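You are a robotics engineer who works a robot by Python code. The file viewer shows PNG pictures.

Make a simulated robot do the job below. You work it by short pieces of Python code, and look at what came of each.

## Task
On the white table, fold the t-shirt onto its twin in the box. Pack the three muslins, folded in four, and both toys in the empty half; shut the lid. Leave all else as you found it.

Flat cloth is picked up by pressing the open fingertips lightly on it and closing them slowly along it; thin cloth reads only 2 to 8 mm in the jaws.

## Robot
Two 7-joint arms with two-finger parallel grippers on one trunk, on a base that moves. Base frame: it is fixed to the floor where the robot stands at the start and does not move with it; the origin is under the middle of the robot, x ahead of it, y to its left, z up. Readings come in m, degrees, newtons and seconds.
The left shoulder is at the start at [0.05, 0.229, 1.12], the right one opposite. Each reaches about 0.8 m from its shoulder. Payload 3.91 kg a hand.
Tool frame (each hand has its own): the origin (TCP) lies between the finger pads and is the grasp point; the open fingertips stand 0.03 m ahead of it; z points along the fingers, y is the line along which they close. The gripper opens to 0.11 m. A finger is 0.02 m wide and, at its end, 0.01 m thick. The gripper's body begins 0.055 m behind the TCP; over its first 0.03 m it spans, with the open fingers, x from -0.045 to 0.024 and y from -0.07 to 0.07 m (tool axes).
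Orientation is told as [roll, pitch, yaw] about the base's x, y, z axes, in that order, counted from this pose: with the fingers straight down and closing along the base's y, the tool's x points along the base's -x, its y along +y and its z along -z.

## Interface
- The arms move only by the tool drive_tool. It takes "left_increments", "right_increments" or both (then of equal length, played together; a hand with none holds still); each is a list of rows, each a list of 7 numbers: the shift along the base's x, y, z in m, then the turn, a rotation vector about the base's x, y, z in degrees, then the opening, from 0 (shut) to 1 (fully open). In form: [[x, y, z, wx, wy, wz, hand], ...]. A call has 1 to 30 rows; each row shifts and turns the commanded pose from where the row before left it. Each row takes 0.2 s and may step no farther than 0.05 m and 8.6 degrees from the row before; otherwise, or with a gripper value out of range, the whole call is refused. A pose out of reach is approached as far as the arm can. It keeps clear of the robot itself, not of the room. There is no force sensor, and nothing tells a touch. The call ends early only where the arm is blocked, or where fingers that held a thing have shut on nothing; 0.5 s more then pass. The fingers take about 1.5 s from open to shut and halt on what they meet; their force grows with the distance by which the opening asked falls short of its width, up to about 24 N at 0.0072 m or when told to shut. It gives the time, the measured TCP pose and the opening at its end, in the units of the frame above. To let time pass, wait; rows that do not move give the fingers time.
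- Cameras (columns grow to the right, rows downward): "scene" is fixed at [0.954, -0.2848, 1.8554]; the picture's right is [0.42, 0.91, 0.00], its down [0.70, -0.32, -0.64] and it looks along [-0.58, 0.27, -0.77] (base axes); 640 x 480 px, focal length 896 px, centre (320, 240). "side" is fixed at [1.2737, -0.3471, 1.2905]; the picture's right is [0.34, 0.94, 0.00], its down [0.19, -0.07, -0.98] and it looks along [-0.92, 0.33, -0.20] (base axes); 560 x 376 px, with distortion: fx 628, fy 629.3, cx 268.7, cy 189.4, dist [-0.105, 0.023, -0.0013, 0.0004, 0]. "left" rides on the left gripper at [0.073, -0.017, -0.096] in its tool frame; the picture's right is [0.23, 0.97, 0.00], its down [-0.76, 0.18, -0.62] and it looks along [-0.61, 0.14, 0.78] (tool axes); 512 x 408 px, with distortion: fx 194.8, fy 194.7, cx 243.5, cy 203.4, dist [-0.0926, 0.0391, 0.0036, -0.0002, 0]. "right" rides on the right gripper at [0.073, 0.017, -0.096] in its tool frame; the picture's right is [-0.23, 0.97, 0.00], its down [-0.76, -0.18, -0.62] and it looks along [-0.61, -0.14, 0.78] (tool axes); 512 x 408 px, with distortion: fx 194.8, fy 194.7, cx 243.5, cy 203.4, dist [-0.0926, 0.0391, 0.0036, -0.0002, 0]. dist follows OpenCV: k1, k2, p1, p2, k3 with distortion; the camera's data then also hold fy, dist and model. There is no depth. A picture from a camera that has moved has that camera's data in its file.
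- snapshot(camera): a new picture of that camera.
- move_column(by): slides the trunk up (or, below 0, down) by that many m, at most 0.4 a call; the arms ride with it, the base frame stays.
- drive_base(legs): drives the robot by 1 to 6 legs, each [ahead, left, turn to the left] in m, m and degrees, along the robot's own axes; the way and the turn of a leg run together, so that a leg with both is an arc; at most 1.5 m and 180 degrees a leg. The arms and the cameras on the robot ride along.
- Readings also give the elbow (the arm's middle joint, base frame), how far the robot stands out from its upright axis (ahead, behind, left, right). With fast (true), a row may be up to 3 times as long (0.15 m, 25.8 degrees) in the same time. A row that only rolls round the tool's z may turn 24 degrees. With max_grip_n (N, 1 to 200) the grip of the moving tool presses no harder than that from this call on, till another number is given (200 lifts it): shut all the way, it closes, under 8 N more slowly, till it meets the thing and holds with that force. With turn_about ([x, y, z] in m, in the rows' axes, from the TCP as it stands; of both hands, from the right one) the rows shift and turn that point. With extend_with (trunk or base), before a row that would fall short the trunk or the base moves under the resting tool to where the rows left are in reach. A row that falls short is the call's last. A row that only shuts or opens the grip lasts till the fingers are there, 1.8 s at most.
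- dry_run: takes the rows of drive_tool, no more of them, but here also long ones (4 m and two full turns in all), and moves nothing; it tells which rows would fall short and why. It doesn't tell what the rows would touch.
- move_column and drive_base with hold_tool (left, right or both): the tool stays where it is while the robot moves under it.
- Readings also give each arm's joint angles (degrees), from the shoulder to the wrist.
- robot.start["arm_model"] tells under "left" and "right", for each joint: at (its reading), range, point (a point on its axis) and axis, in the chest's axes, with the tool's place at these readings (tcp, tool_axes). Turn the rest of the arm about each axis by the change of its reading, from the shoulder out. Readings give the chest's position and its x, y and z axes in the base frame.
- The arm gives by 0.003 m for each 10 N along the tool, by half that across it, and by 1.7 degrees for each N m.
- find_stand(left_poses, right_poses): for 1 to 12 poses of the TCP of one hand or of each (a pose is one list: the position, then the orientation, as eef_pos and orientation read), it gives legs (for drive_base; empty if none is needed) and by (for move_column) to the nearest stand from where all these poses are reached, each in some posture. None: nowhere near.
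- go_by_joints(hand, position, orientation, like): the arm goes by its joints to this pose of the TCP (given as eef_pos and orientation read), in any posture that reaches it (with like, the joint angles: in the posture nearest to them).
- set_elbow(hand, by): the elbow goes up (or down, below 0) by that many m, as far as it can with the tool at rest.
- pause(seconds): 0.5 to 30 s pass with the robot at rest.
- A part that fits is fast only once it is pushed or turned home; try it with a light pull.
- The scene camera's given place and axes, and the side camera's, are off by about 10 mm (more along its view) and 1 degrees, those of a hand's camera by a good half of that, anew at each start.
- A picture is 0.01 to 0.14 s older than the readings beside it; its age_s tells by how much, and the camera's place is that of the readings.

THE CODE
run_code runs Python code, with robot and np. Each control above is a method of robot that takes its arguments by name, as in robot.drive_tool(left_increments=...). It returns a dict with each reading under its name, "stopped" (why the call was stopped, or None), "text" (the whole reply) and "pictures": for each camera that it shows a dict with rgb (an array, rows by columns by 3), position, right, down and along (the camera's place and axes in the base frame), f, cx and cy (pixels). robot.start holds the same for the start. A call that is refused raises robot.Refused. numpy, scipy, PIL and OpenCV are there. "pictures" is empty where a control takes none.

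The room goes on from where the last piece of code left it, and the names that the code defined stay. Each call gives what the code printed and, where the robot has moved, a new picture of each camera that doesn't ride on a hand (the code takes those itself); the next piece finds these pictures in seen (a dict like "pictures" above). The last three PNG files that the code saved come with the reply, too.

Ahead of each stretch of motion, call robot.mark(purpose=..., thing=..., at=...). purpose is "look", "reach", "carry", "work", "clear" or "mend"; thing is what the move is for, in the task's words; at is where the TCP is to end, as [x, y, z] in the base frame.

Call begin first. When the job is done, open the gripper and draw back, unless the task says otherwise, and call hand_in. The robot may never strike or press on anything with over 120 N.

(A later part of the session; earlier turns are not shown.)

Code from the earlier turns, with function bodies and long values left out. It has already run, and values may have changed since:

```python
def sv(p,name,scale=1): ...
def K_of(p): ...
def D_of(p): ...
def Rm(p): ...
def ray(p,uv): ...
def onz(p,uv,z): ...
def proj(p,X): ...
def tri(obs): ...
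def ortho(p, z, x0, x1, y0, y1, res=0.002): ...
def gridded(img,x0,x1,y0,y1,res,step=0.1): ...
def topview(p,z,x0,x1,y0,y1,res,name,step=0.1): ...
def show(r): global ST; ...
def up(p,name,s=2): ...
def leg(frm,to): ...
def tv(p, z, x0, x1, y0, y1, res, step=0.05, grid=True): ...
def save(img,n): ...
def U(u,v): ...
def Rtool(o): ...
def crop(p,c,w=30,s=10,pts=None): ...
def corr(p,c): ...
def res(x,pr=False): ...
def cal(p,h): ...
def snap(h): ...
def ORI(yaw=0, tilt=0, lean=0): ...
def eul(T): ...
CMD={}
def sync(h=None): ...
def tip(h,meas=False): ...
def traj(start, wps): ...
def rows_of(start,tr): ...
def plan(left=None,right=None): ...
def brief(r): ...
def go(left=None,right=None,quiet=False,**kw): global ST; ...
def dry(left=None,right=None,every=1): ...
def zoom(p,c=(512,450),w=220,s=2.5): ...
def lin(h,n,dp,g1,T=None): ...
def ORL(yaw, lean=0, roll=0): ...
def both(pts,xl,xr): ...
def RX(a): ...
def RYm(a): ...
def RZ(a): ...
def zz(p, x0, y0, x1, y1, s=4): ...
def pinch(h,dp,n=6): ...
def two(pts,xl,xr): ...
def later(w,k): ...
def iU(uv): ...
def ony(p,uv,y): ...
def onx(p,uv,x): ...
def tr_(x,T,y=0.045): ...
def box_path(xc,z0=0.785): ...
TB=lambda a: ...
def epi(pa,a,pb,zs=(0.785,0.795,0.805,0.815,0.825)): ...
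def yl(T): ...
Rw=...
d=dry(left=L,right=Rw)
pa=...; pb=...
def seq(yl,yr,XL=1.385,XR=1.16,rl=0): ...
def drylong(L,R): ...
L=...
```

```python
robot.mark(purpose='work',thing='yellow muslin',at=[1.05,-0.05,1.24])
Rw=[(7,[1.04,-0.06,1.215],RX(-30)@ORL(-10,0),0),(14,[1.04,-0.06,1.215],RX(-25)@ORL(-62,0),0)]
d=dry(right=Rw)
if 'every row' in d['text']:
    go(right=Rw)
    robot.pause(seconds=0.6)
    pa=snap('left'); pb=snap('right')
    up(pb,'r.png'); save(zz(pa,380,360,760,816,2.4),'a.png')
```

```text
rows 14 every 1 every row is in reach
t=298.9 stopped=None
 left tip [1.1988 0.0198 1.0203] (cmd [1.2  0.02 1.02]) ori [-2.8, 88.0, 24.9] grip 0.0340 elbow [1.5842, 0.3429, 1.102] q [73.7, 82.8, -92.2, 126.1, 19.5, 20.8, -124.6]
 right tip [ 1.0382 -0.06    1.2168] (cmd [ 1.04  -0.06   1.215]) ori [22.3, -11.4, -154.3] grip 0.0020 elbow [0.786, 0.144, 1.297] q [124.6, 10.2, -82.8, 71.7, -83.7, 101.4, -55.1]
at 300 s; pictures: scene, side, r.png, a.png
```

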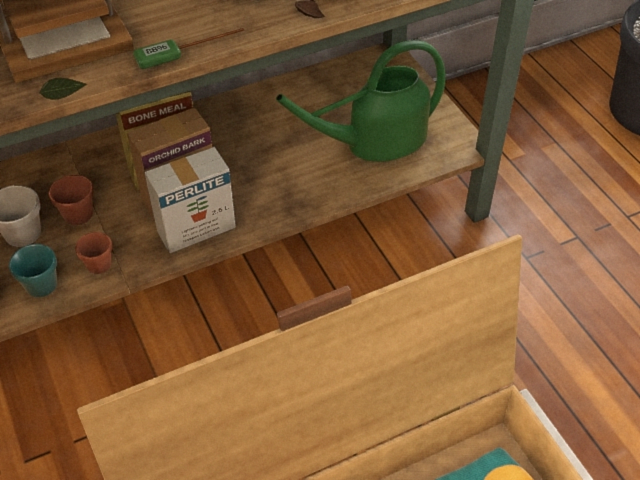

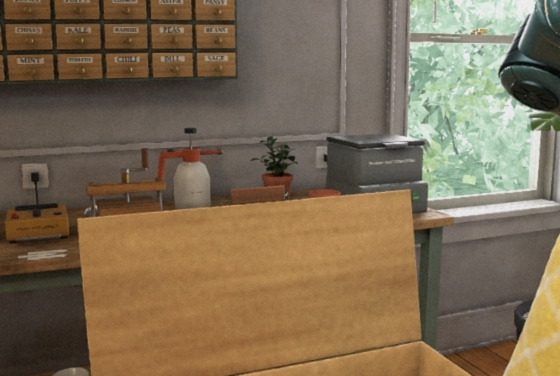

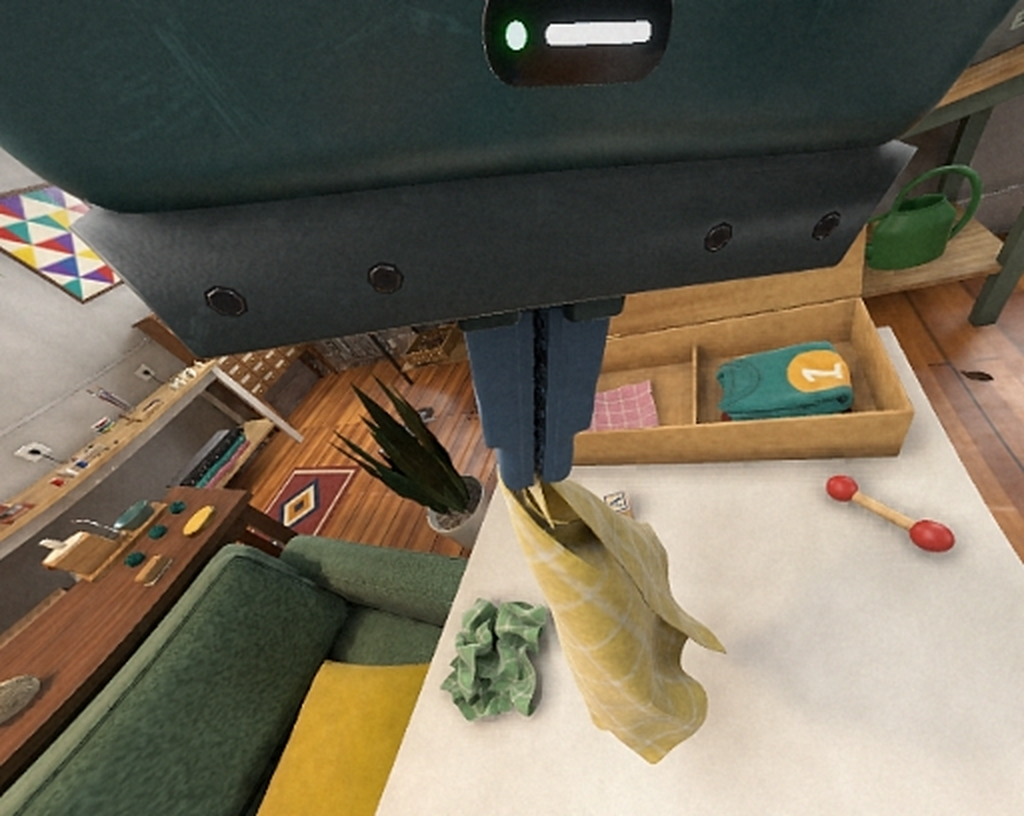

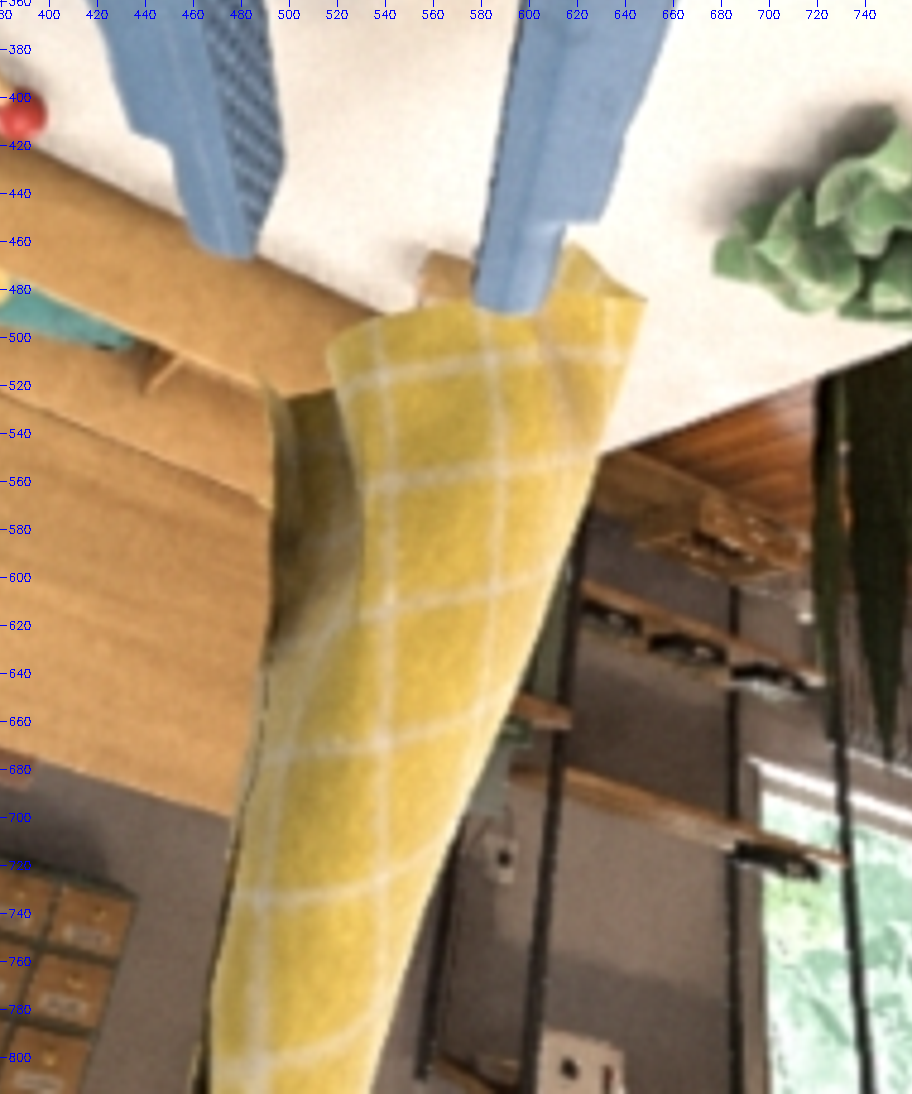

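```python
save(zz(pb,560,480,760,780,4),'a.png')
save(zz(pa,440,480,580,720,5),'b.png')
print(tri([(pb,U(725,652)),(pa,U(487,513))]))
print('hem pts');
for uv in [(690,637),(660,615),(640,590),(620,560)]:
    o,d=ray(pb,U(*uv)); print(uv,[(round(z,2),iU(proj(pa,o+d*(z-o[2])/d[2]))[0].round()) for z in (0.98,1.01,1.04,1.07,1.10)])
print(pa['position'],pb['position'])
```

```text
(array([ 1.04708989, -0.00972049,  0.9805474 ]), [1.2, 1.0])
hem pts
(690, 637) [(0.98, array([515., 528.])), (1.01, array([504., 561.])), (1.04, array([490., 600.])), (1.07, array([474., 646.])), (1.1, array([455., 701.]))]
(660, 615) [(0.98, array([533., 543.])), (1.01, array([522., 574.])), (1.04, array([509., 611.])), (1.07, array([493., 655.])), (1.1, array([474., 707.]))]
(640, 590) [(0.98, array([541., 555.])), (1.01, array([531., 585.])), (1.04, array([518., 619.])), (1.07, array([503., 661.])), (1.1, array([485., 711.]))]
(620, 560) [(0.98, array([548., 568.])), (1.01, array([538., 596.])), (1.04, array([526., 628.])), (1.07, array([511., 667.])), (1.1, array([494., 714.]))]
[1.31912592 0.06349983 1.10130754] [1.11009181 0.00707015 1.3186042 ]
at 300 s; pictures: a.png, b.png
```

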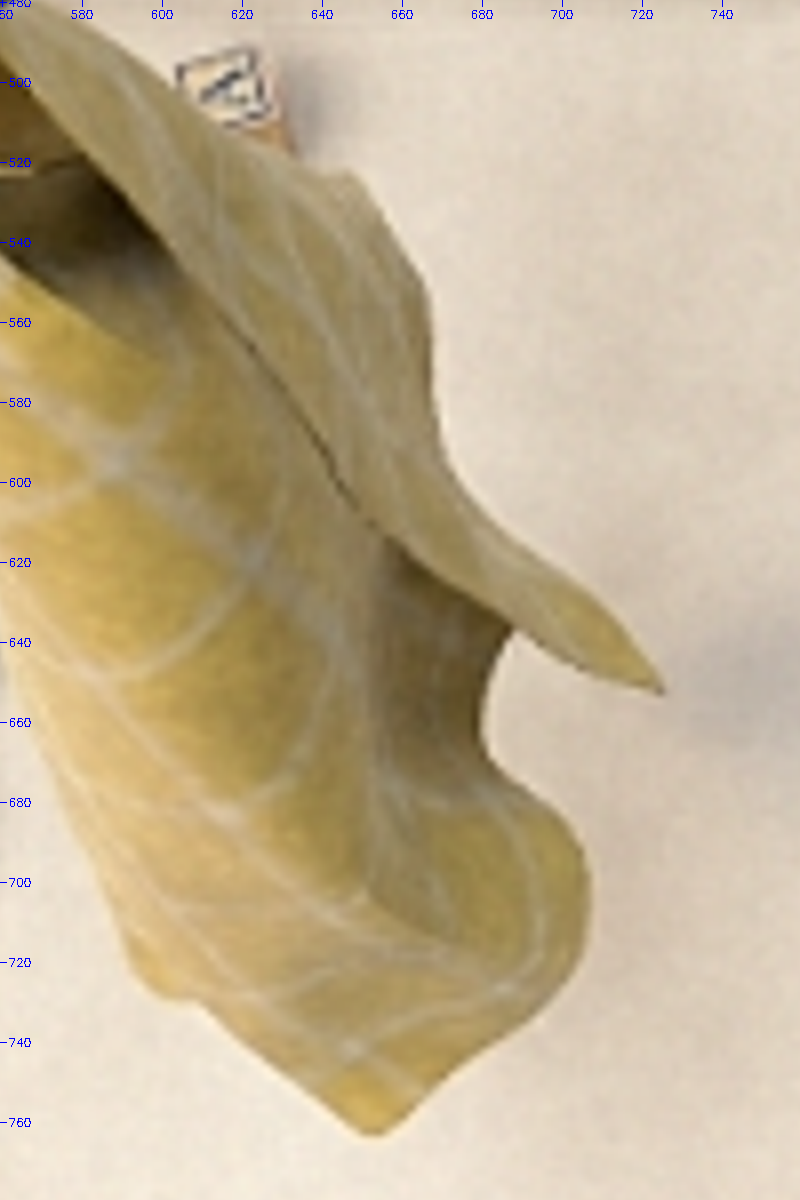

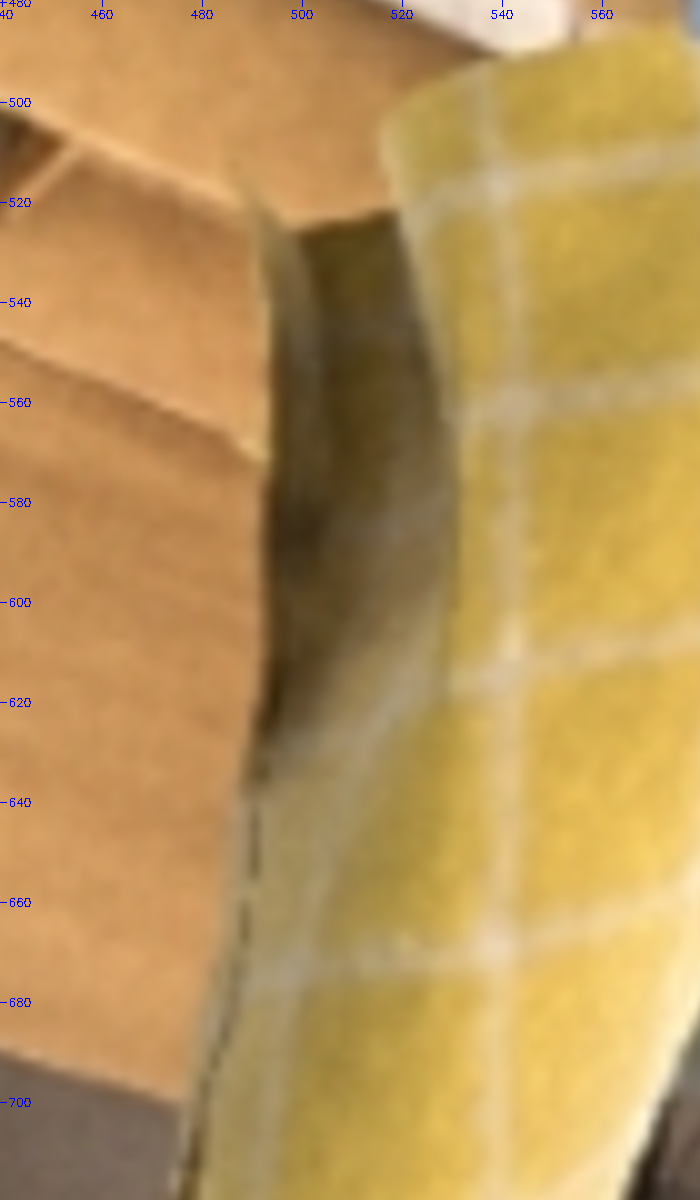

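```python
Cc=tri([(pb,U(725,652)),(pa,U(487,513))])[0]
print(onz(pb,U(690,637),1.036).round(4),onz(pb,U(708,648),1.005).round(4))
TL=ORL(108,-88); f=TL[:,2]; print(f.round(3),TL[:,0].round(3),TL[:,1].round(3))
G=Cc+[0.002,-0.003,0.013]
robot.mark(purpose='reach',thing='yellow muslin',at=list((G-0.012*f).round(3)))
L=[(6,G-0.035*f,TL,0.024)]
d=dry(left=L)
if 'every row' in d['text']:
    go(left=L)
    pa2=snap('left'); pb2=snap('right')
    save(zz(pa2,420,380,660,700,3.3),'a.png'); save(zz(pb2,560,480,860,816,3),'b.png')
```

```text
[ 1.0526 -0.0283  1.036 ] [ 1.0513 -0.0204  1.005 ]
[-0.95  -0.309 -0.035] [-0.033 -0.011  0.999] [-0.309  0.951  0.   ]
rows 6 every 1 every row is in reach
t=301.6 stopped=None
 left tip [ 1.0806 -0.0025  0.9949] (cmd [ 1.0824 -0.0019  0.9948]) ori [-4.8, 88.1, 13.3] grip 0.0240 elbow [1.534, 0.229, 1.066] q [72.4, 58.8, -92.3, 117.0, 20.5, 15.2, -128.3]
 right tip [ 1.0384 -0.06    1.2166] (cmd [ 1.04  -0.06   1.215]) ori [22.3, -11.5, -154.1] grip 0.0020 elbow [0.786, 0.144, 1.297] q [124.5, 10.2, -82.8, 72.0, -83.8, 101.3, -55.2]
at 302 s; pictures: scene, side, a.png, b.png
```

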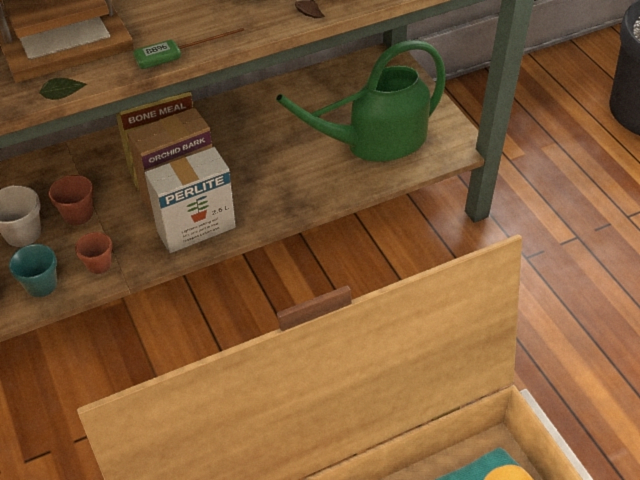

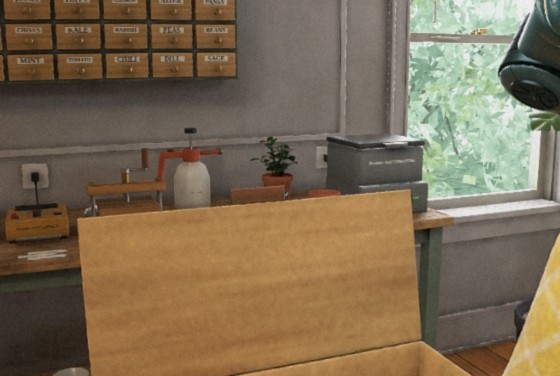

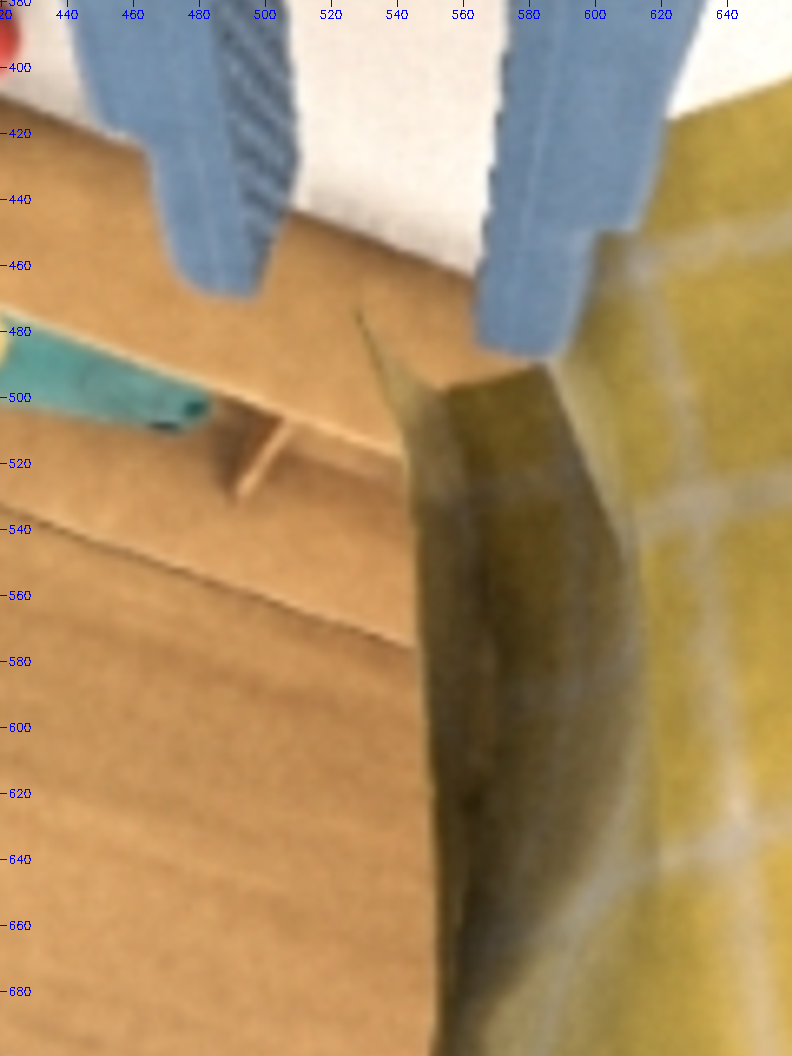

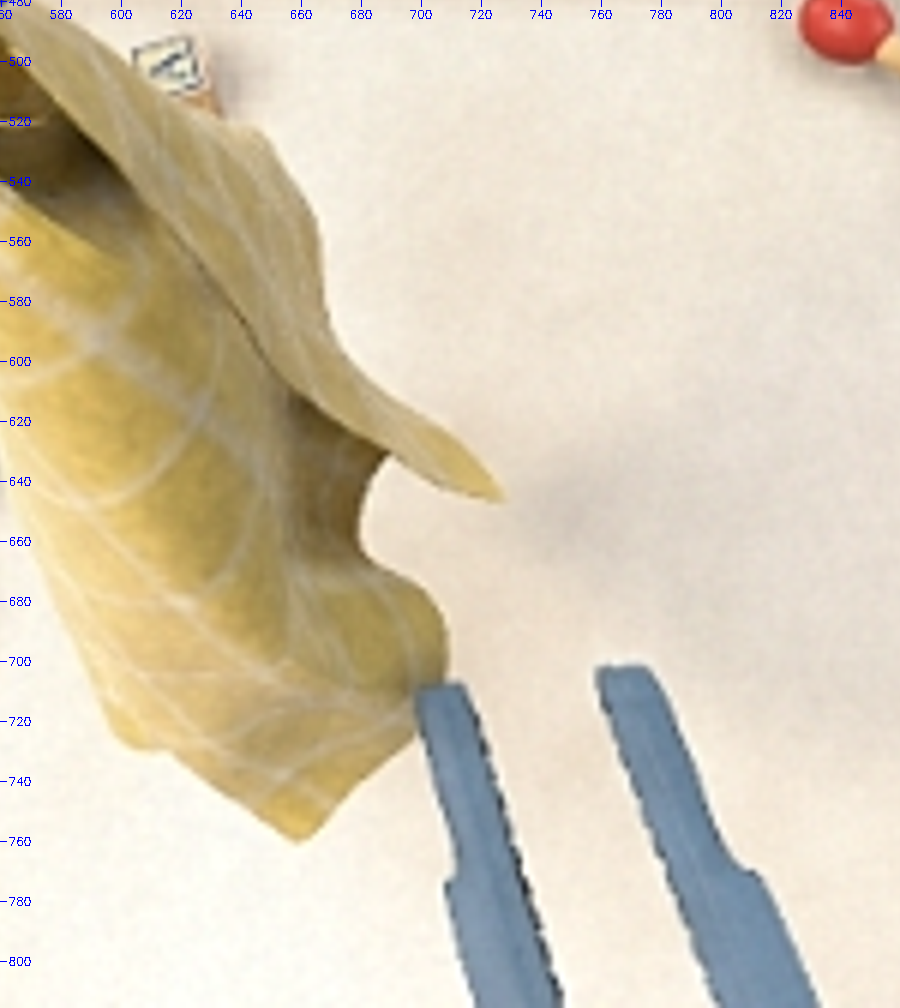

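```python
C2,e=tri([(pb2,U(728,646)),(pa2,U(527,471))]); 
F1_,e1=tri([(pb2,U(714,707)),(pa2,U(565,486))]); F2_,e2=tri([(pb2,U(759,702)),(pa2,U(497,469))])
H2=onz(pb2,U(708,640),1.003)
Fm=(F1_+F2_)/2
print(C2.round(4),e,F1_.round(4),e1,F2_.round(4),e2, 'tool coords of corner rel. top tip edge',(TL.T@(C2-Fm)).round(4),(TL.T@(H2-Fm)).round(4), 'Fm-tip',(TL.T@(Fm-tip('left',True))).round(4))
```

```text
[ 1.0424 -0.0076  0.9781] [1.4, 1.9] [ 1.0836 -0.0158  1.0029] [1.1, 1.8] [1.0755 0.0095 1.0018] [1.4, 1.9] tool coords of corner rel. top tip edge [-0.023   0.0072  0.0376] [ 0.0019 -0.0063  0.0375] Fm-tip [ 0.0075 -0.0003  0.0009]
at 302 s; pictures: none, as the robot has not moved
```

```python
p0=tip('left'); p1=p0+0.055*f+np.array([0,0,-0.002])
L=[(3,p1-0.008*f,None,0.026),(4,p1,None,0.022),(8,p1+0.0005*f,None,0),(9,p1+0.001*f,None,0)]
go(left=L)
pa2=snap('left'); pb2=snap('right')
save(zz(pa2,420,380,660,700,3.3),'a.png'); save(zz(pb2,560,480,860,816,3),'b.png')
```

```text
t=305.1 stopped=None
 left tip [ 1.0281 -0.0197  0.9914] (cmd [ 1.0291 -0.0192  0.9908]) ori [-4.2, 88.0, 13.7] grip 0.0016 elbow [1.498, 0.191, 1.0451] q [69.8, 48.4, -88.7, 112.4, 20.1, 9.1, -128.7]
 right tip [ 1.0384 -0.06    1.2167] (cmd [ 1.04  -0.06   1.215]) ori [22.3, -11.5, -154.1] grip 0.0020 elbow [0.786, 0.144, 1.297] q [124.5, 10.2, -82.8, 72.0, -83.8, 101.3, -55.2]
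at 306 s; pictures: scene, side, a.png, b.png
```

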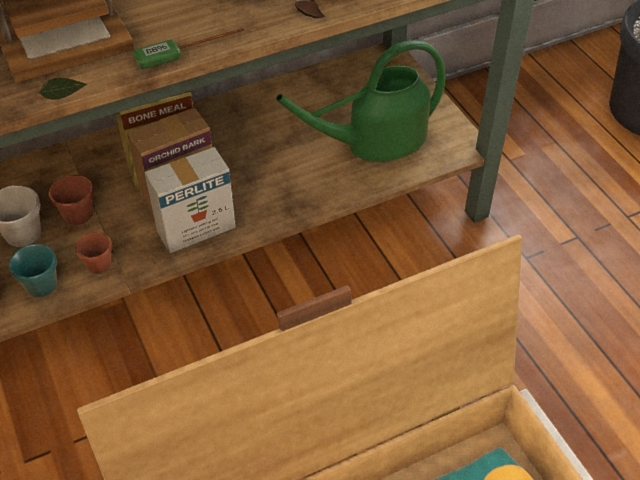

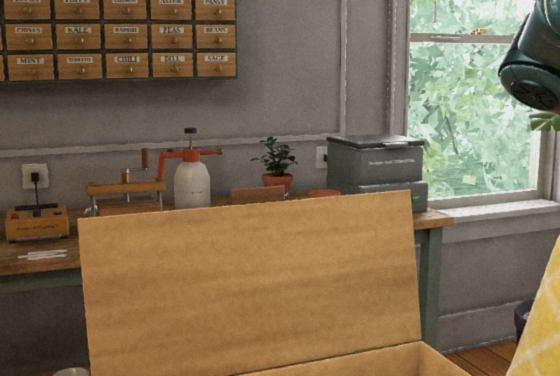

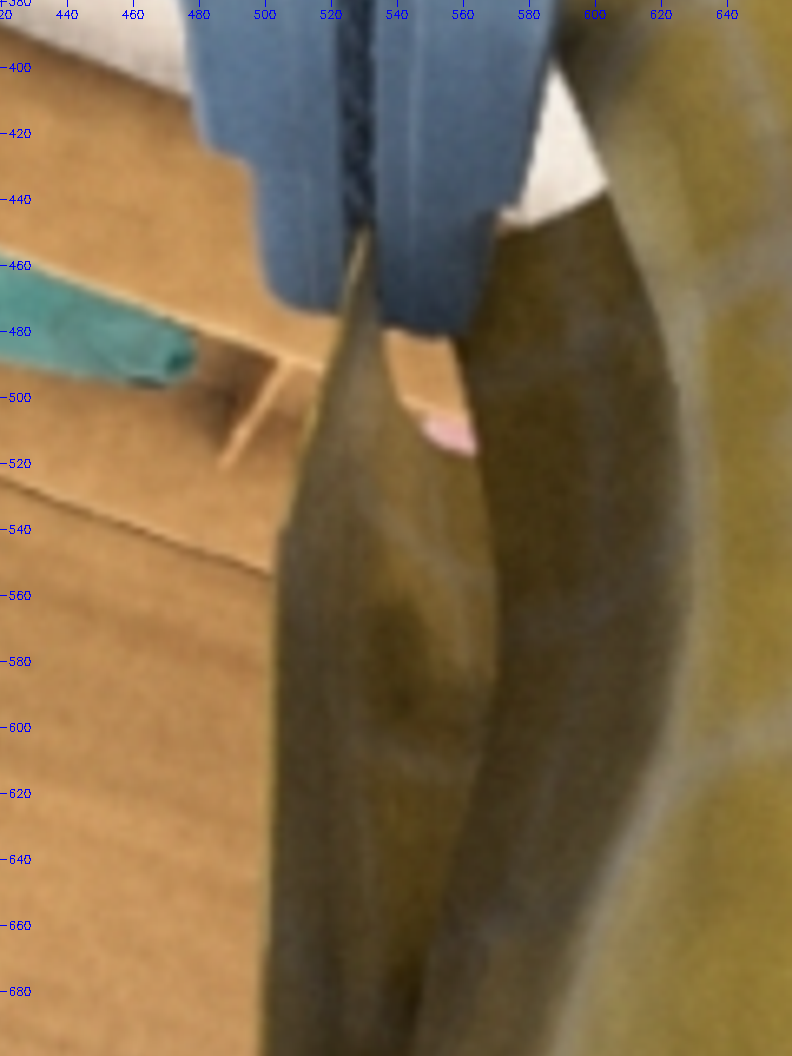

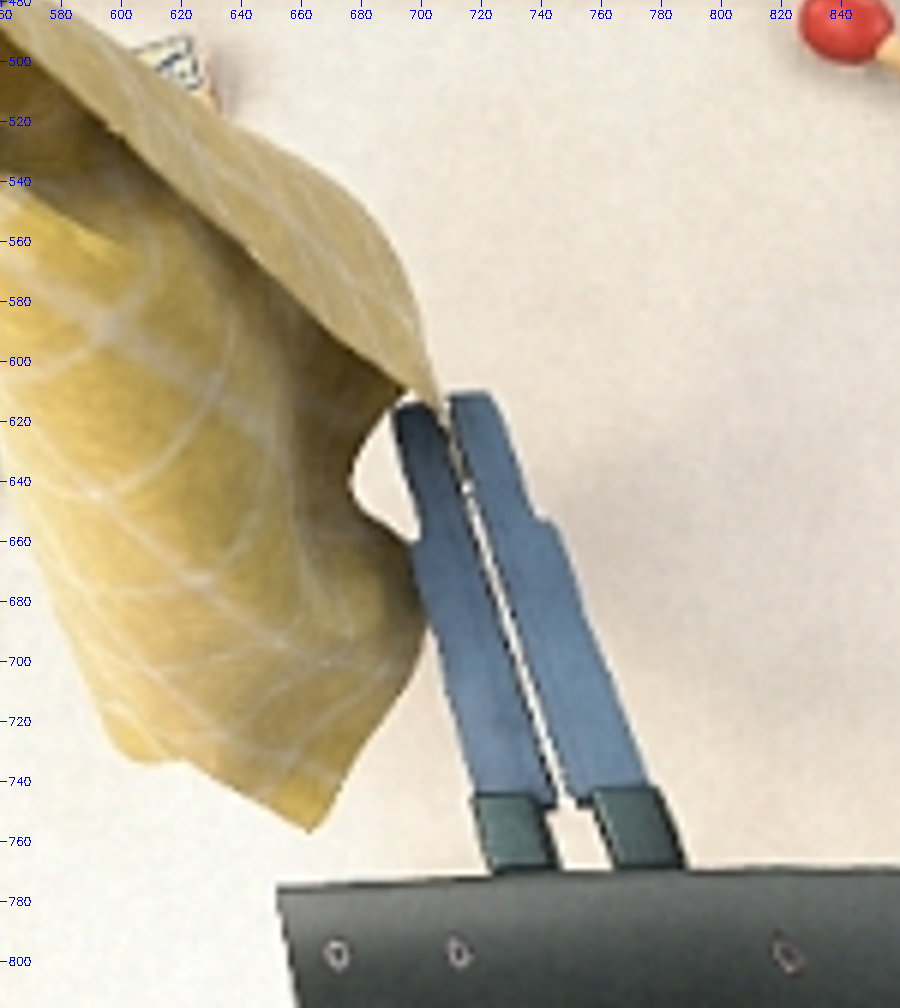

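```python
robot.mark(purpose='work',thing='yellow muslin',at=[1.38,0.12,1.12])
def sm(s): return s*s*(3-2*s)
L=[];Rw=[]
pR0=tip('right'); pL0=tip('left'); rel0=pL0-pR0
N=26
for i in range(2,N+1,2):
    s=i/N; ph=np.radians(90*min(1,s*1.15))
    pR=np.array([1.04+(1.16-1.04)*sm(s),-0.06+(0.11+0.06)*sm(s),1.215-0.125*s**2.5])
    Lg=0.224-0.02*np.sin(np.pi*s)-0.006*s
    rel=np.array([Lg*np.sin(ph)+rel0[0]*(1-s)**2,rel0[1]*(1-s)**2,-Lg*np.cos(ph)])
    Rw.append((i,pR,RX(-25*(1-s))@ORL(-62-193*s,0),0))
    L.append((i,pR+rel,ORL(108-18*s,-88+80*min(1,s*1.05)),0))
d=dry(left=L,right=Rw)
if 'every row' in d['text']:
    go(left=L,right=Rw)
    pa=snap('left'); pb=snap('right')
    up(pa,'l.png'); up(pb,'r.png')
```

```text
rows 26 every 1 every row is in reach
t=311.4 stopped=None
 left tip [1.3764 0.1097 1.0909] (cmd [1.378 0.11  1.09 ]) ori [0.0, 8.0, 0.1] grip 0.0016 elbow [1.5729, 0.336, 1.2] q [147.2, 74.4, -117.5, 113.6, -58.9, 104.4, -48.2]
 right tip [1.1586 0.11   1.0911] (cmd [1.16 0.11 1.09]) ori [-0.1, -0.3, 14.8] grip 0.0016 elbow [0.866, 0.1811, 1.338] q [136.1, -4.8, -103.6, 83.5, -41.8, 81.7, 154.2]
at 312 s; pictures: scene, side, l.png, r.png
```

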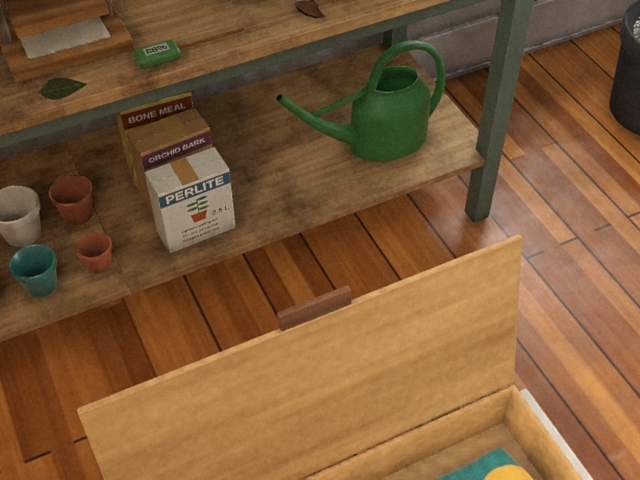

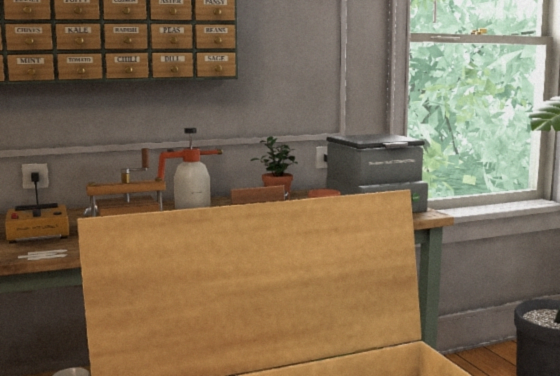

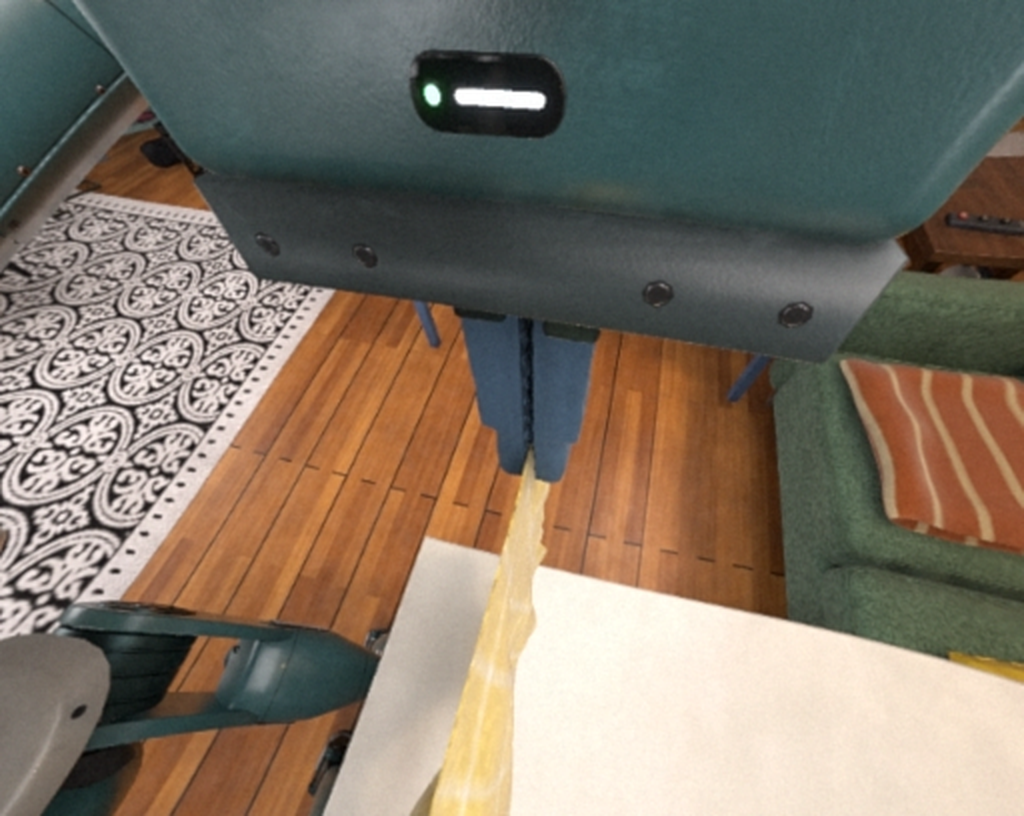

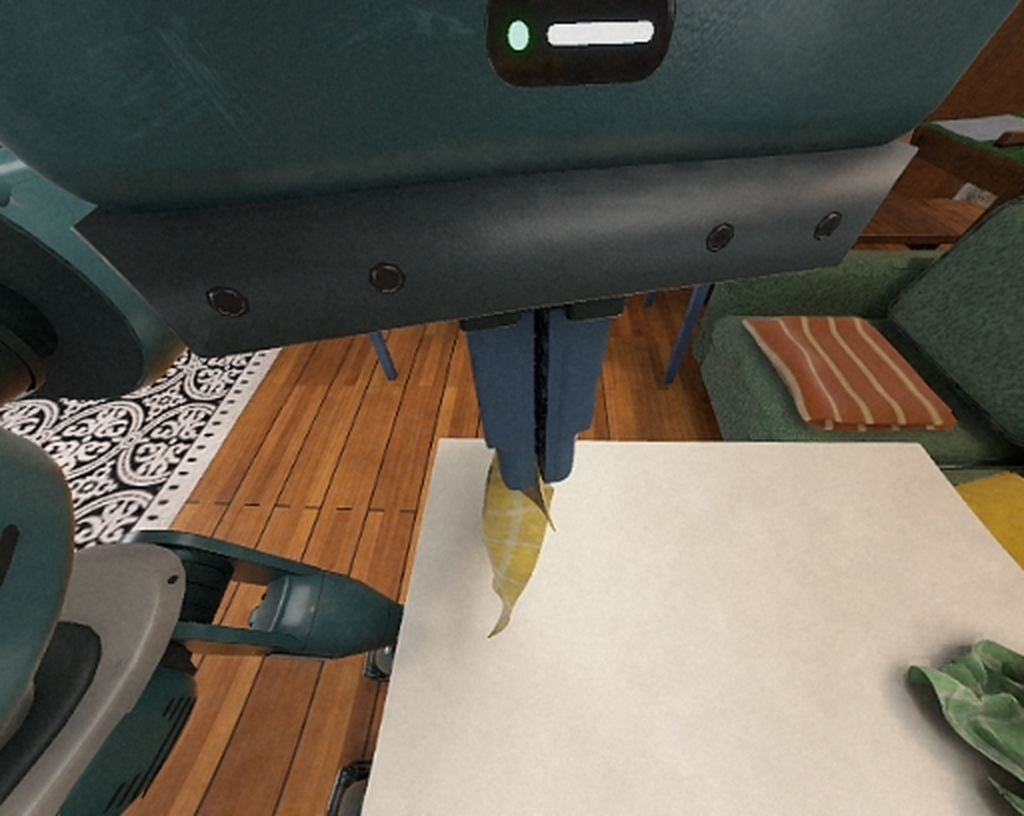

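```python
save(zz(pb,440,420,620,660,4.5),'a.png'); save(zz(pa,400,420,620,816,2.8),'b.png')
for z in (0.82,0.83,0.84): print(onz(pb,U(490,637),z).round(3),onz(pa,U(545,550),z).round(3),onz(pa,U(415,816),z).round(3))
```

```text
[1.134 0.147 0.82 ] [1.394 0.113 0.82 ] [1.17  0.168 0.82 ]
[1.132 0.146 0.83 ] [1.392 0.112 0.83 ] [1.174 0.166 0.83 ]
[1.131 0.145 0.84 ] [1.39  0.112 0.84 ] [1.178 0.164 0.84 ]
at 312 s; pictures: a.png, b.png
```

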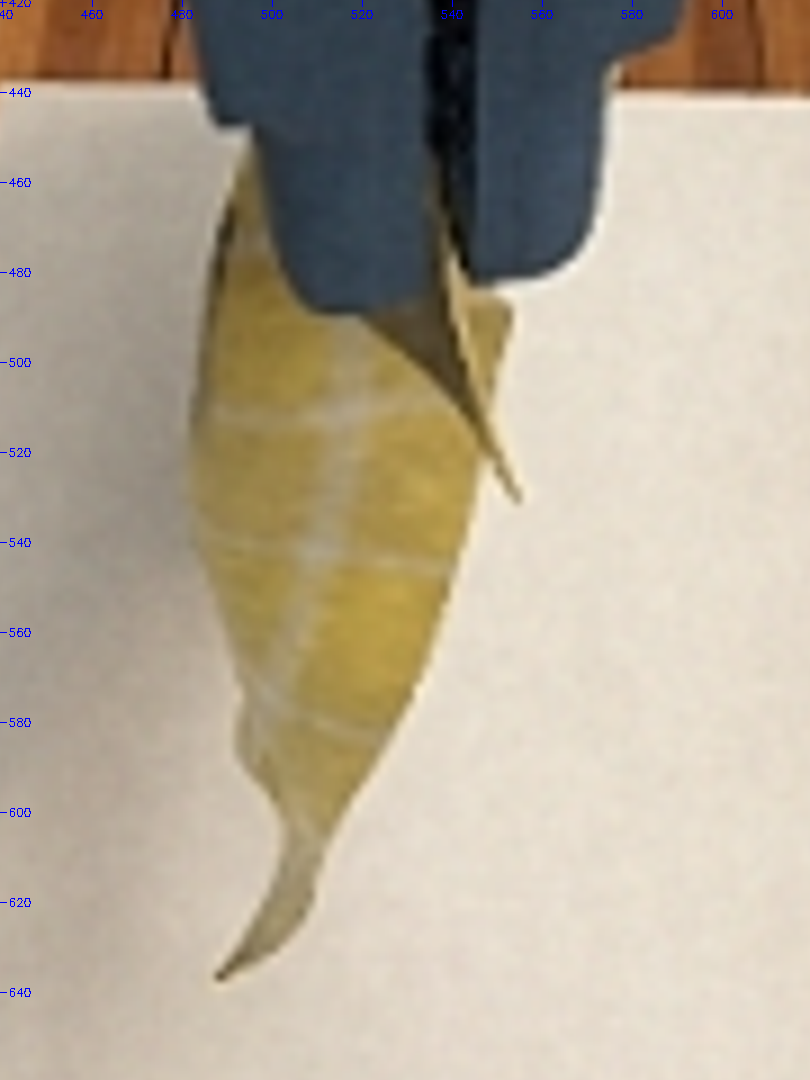

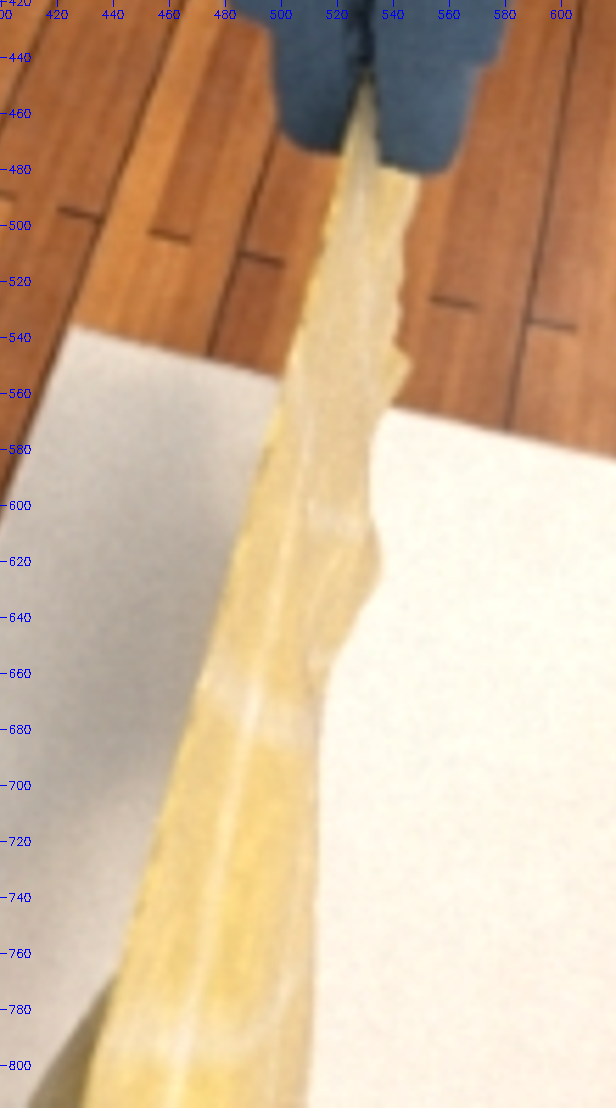

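```python
robot.mark(purpose='work',thing='yellow muslin',at=[1.39,-0.10,0.865])
XL,XR=1.392,1.164
def TLf(a,l=-8): return RX(a)@ORL(90,l)
def TRf(a,b=0,y=-255): return RX(a)@RYm(-b)@ORL(y,0)
pts=[(3,0.145,1.065,TLf(0),TRf(0),0),(5,0.145,1.038,TLf(0),TRf(0),0),(8,0.095,0.99,TLf(0),TRf(0),0),(12,0.0,0.905,TLf(-3),TRf(-3,3),0),(17,-0.105,0.832,TLf(-8),TRf(-8,8),0)]
L,Rw=two(pts,XL,XR)
d=dry(left=L,right=Rw)
if 'every row' in d['text']:
    go(left=L,right=Rw)
    pa=snap('left'); pb=snap('right')
    up(pa,'l.png'); save(tv(pa,0.779,1.08,1.46,-0.15,0.22,0.0005),'a.png'); save(tv(pb,0.779,1.08,1.46,-0.15,0.22,0.0005),'b.png')
```

```text
rows 17 every 1 every row is in reach
t=315.9 stopped=None
 left tip [ 1.389  -0.1051  0.8311] (cmd [ 1.392 -0.105  0.83 ]) ori [-8.0, 8.2, -1.3] grip 0.0016 elbow [1.5102, 0.1929, 1.1489] q [100.7, 51.3, -121.3, 77.9, -72.5, 59.0, -70.8]
 right tip [ 1.1634 -0.104   0.8356] (cmd [ 1.164 -0.105  0.834]) ori [-9.9, -6.1, 16.1] grip 0.0016 elbow [0.9051, 0.099, 1.1471] q [97.1, -12.5, -122.2, 50.6, -63.8, 58.1, 131.4]
at 316 s; pictures: scene, side, l.png, a.png, b.png
```

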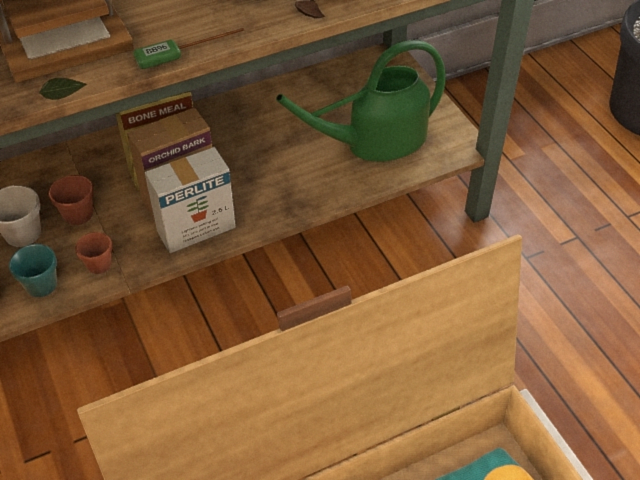

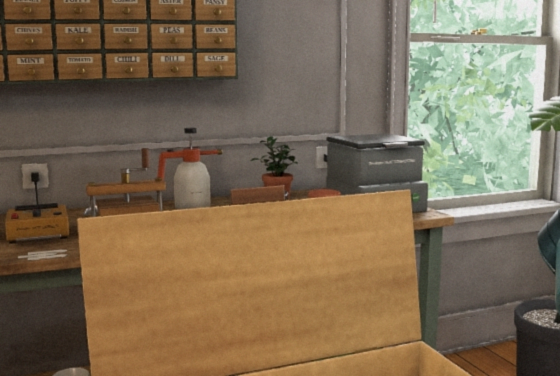

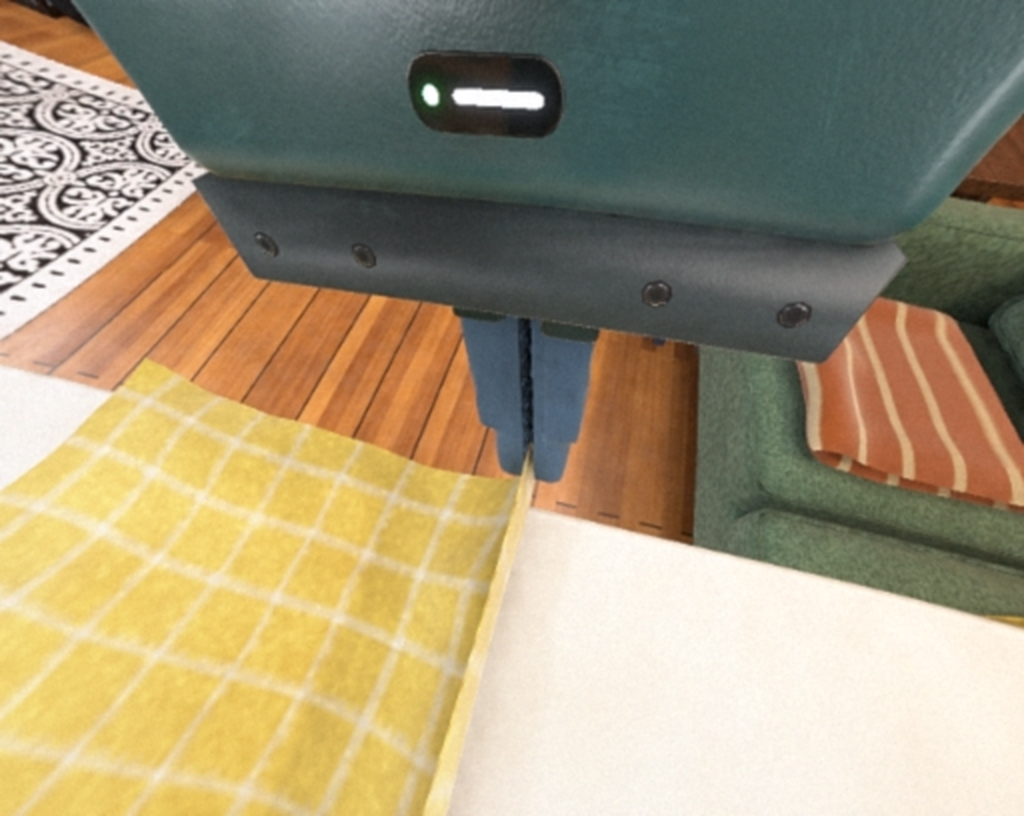

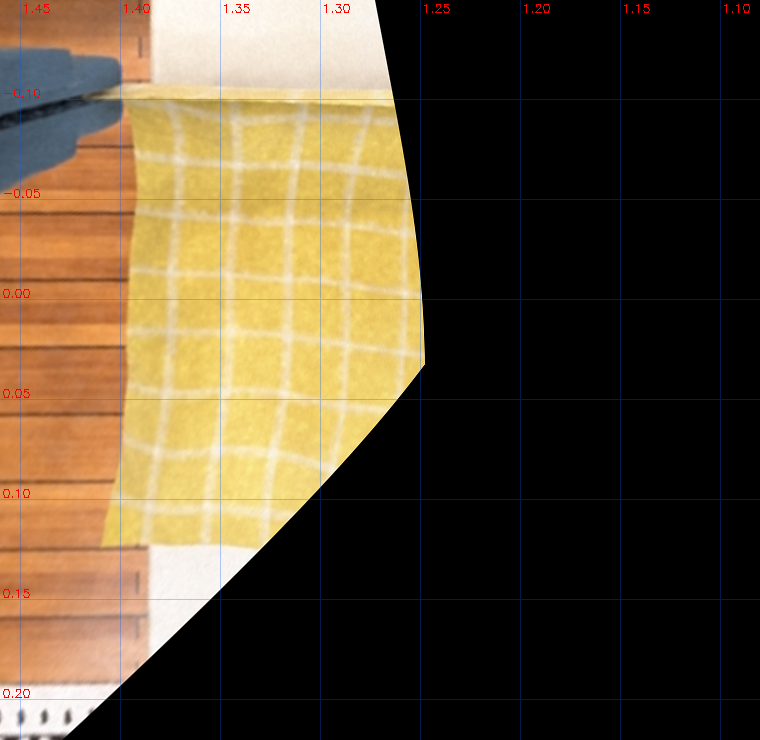

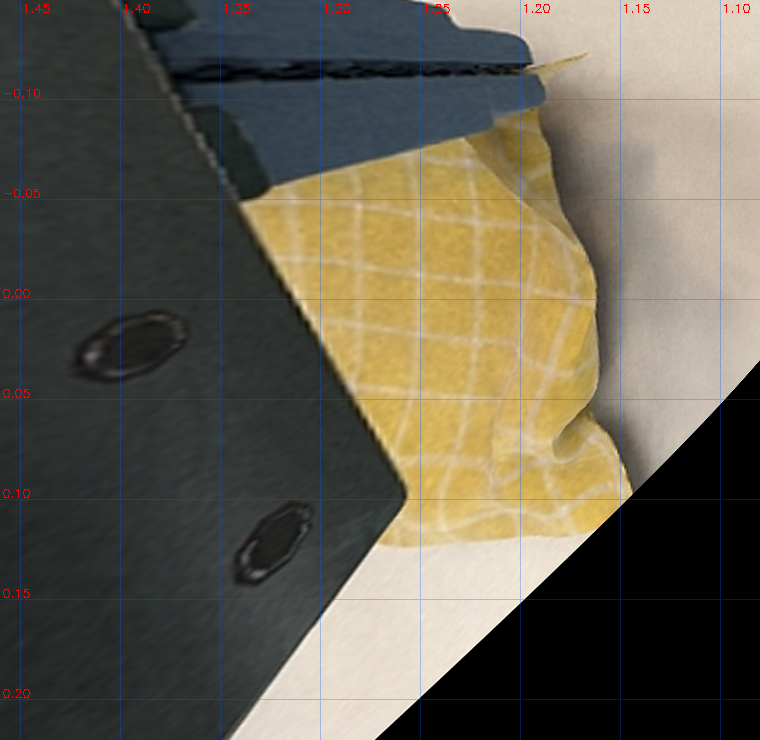

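```python
up(pb,'r.png'); save(zz(pb,60,300,620,680,2),'a.png')
```

```text
at 316 s; pictures: r.png, a.png
```

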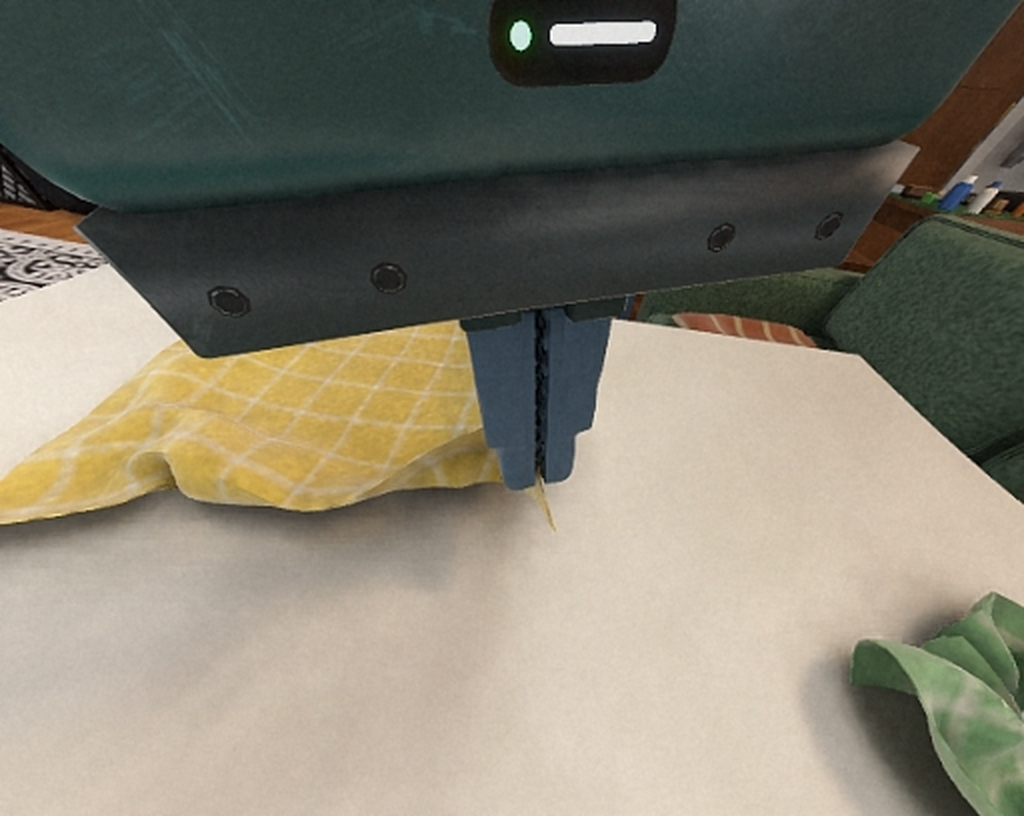

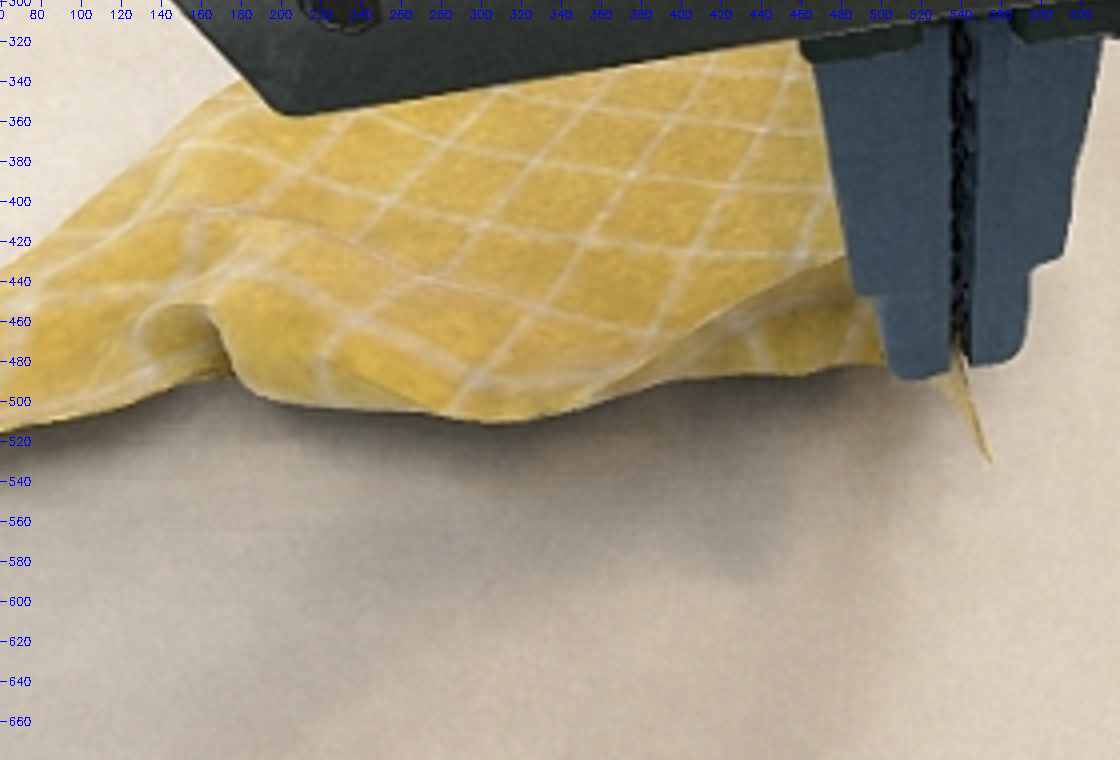

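```python
robot.mark(purpose='work',thing='yellow muslin',at=[1.395,0.12,0.82])
XL,XR=1.395,1.166
pts=[(3,-0.062,0.873,TLf(-12),TRf(-14,5),0),(6,0.0,0.890,TLf(-17),TRf(-22,0),0),(9,0.06,0.855,TLf(-23),TRf(-30,-3),0),(12,0.104,0.803,TLf(-26),TRf(-36,-3),0)]
L,Rw=two(pts,XL,XR)
d=dry(left=L,right=Rw)
if 'every row' in d['text']:
    go(left=L,right=Rw)
    pa=snap('left'); pb=snap('right')
    up(pa,'l.png'); up(pb,'r.png')
```

```text
rows 12 every 1 every row is in reach
t=319.9 stopped=None
 left tip [1.3909 0.1043 0.8017] (cmd [1.395 0.104 0.801]) ori [-26.2, 7.5, -3.8] grip 0.0016 elbow [1.588, 0.4262, 1.1081] q [94.7, 98.2, -124.0, 134.1, -125.4, 45.2, -44.7]
 right tip [1.1657 0.1042 0.8076] (cmd [1.166 0.104 0.805]) ori [-34.8, 10.5, 10.9] grip 0.0016 elbow [0.8879, 0.158, 0.9339] q [52.0, -8.7, -91.1, 102.6, -162.5, 112.5, 172.5]
at 320 s; pictures: scene, side, l.png, r.png
```

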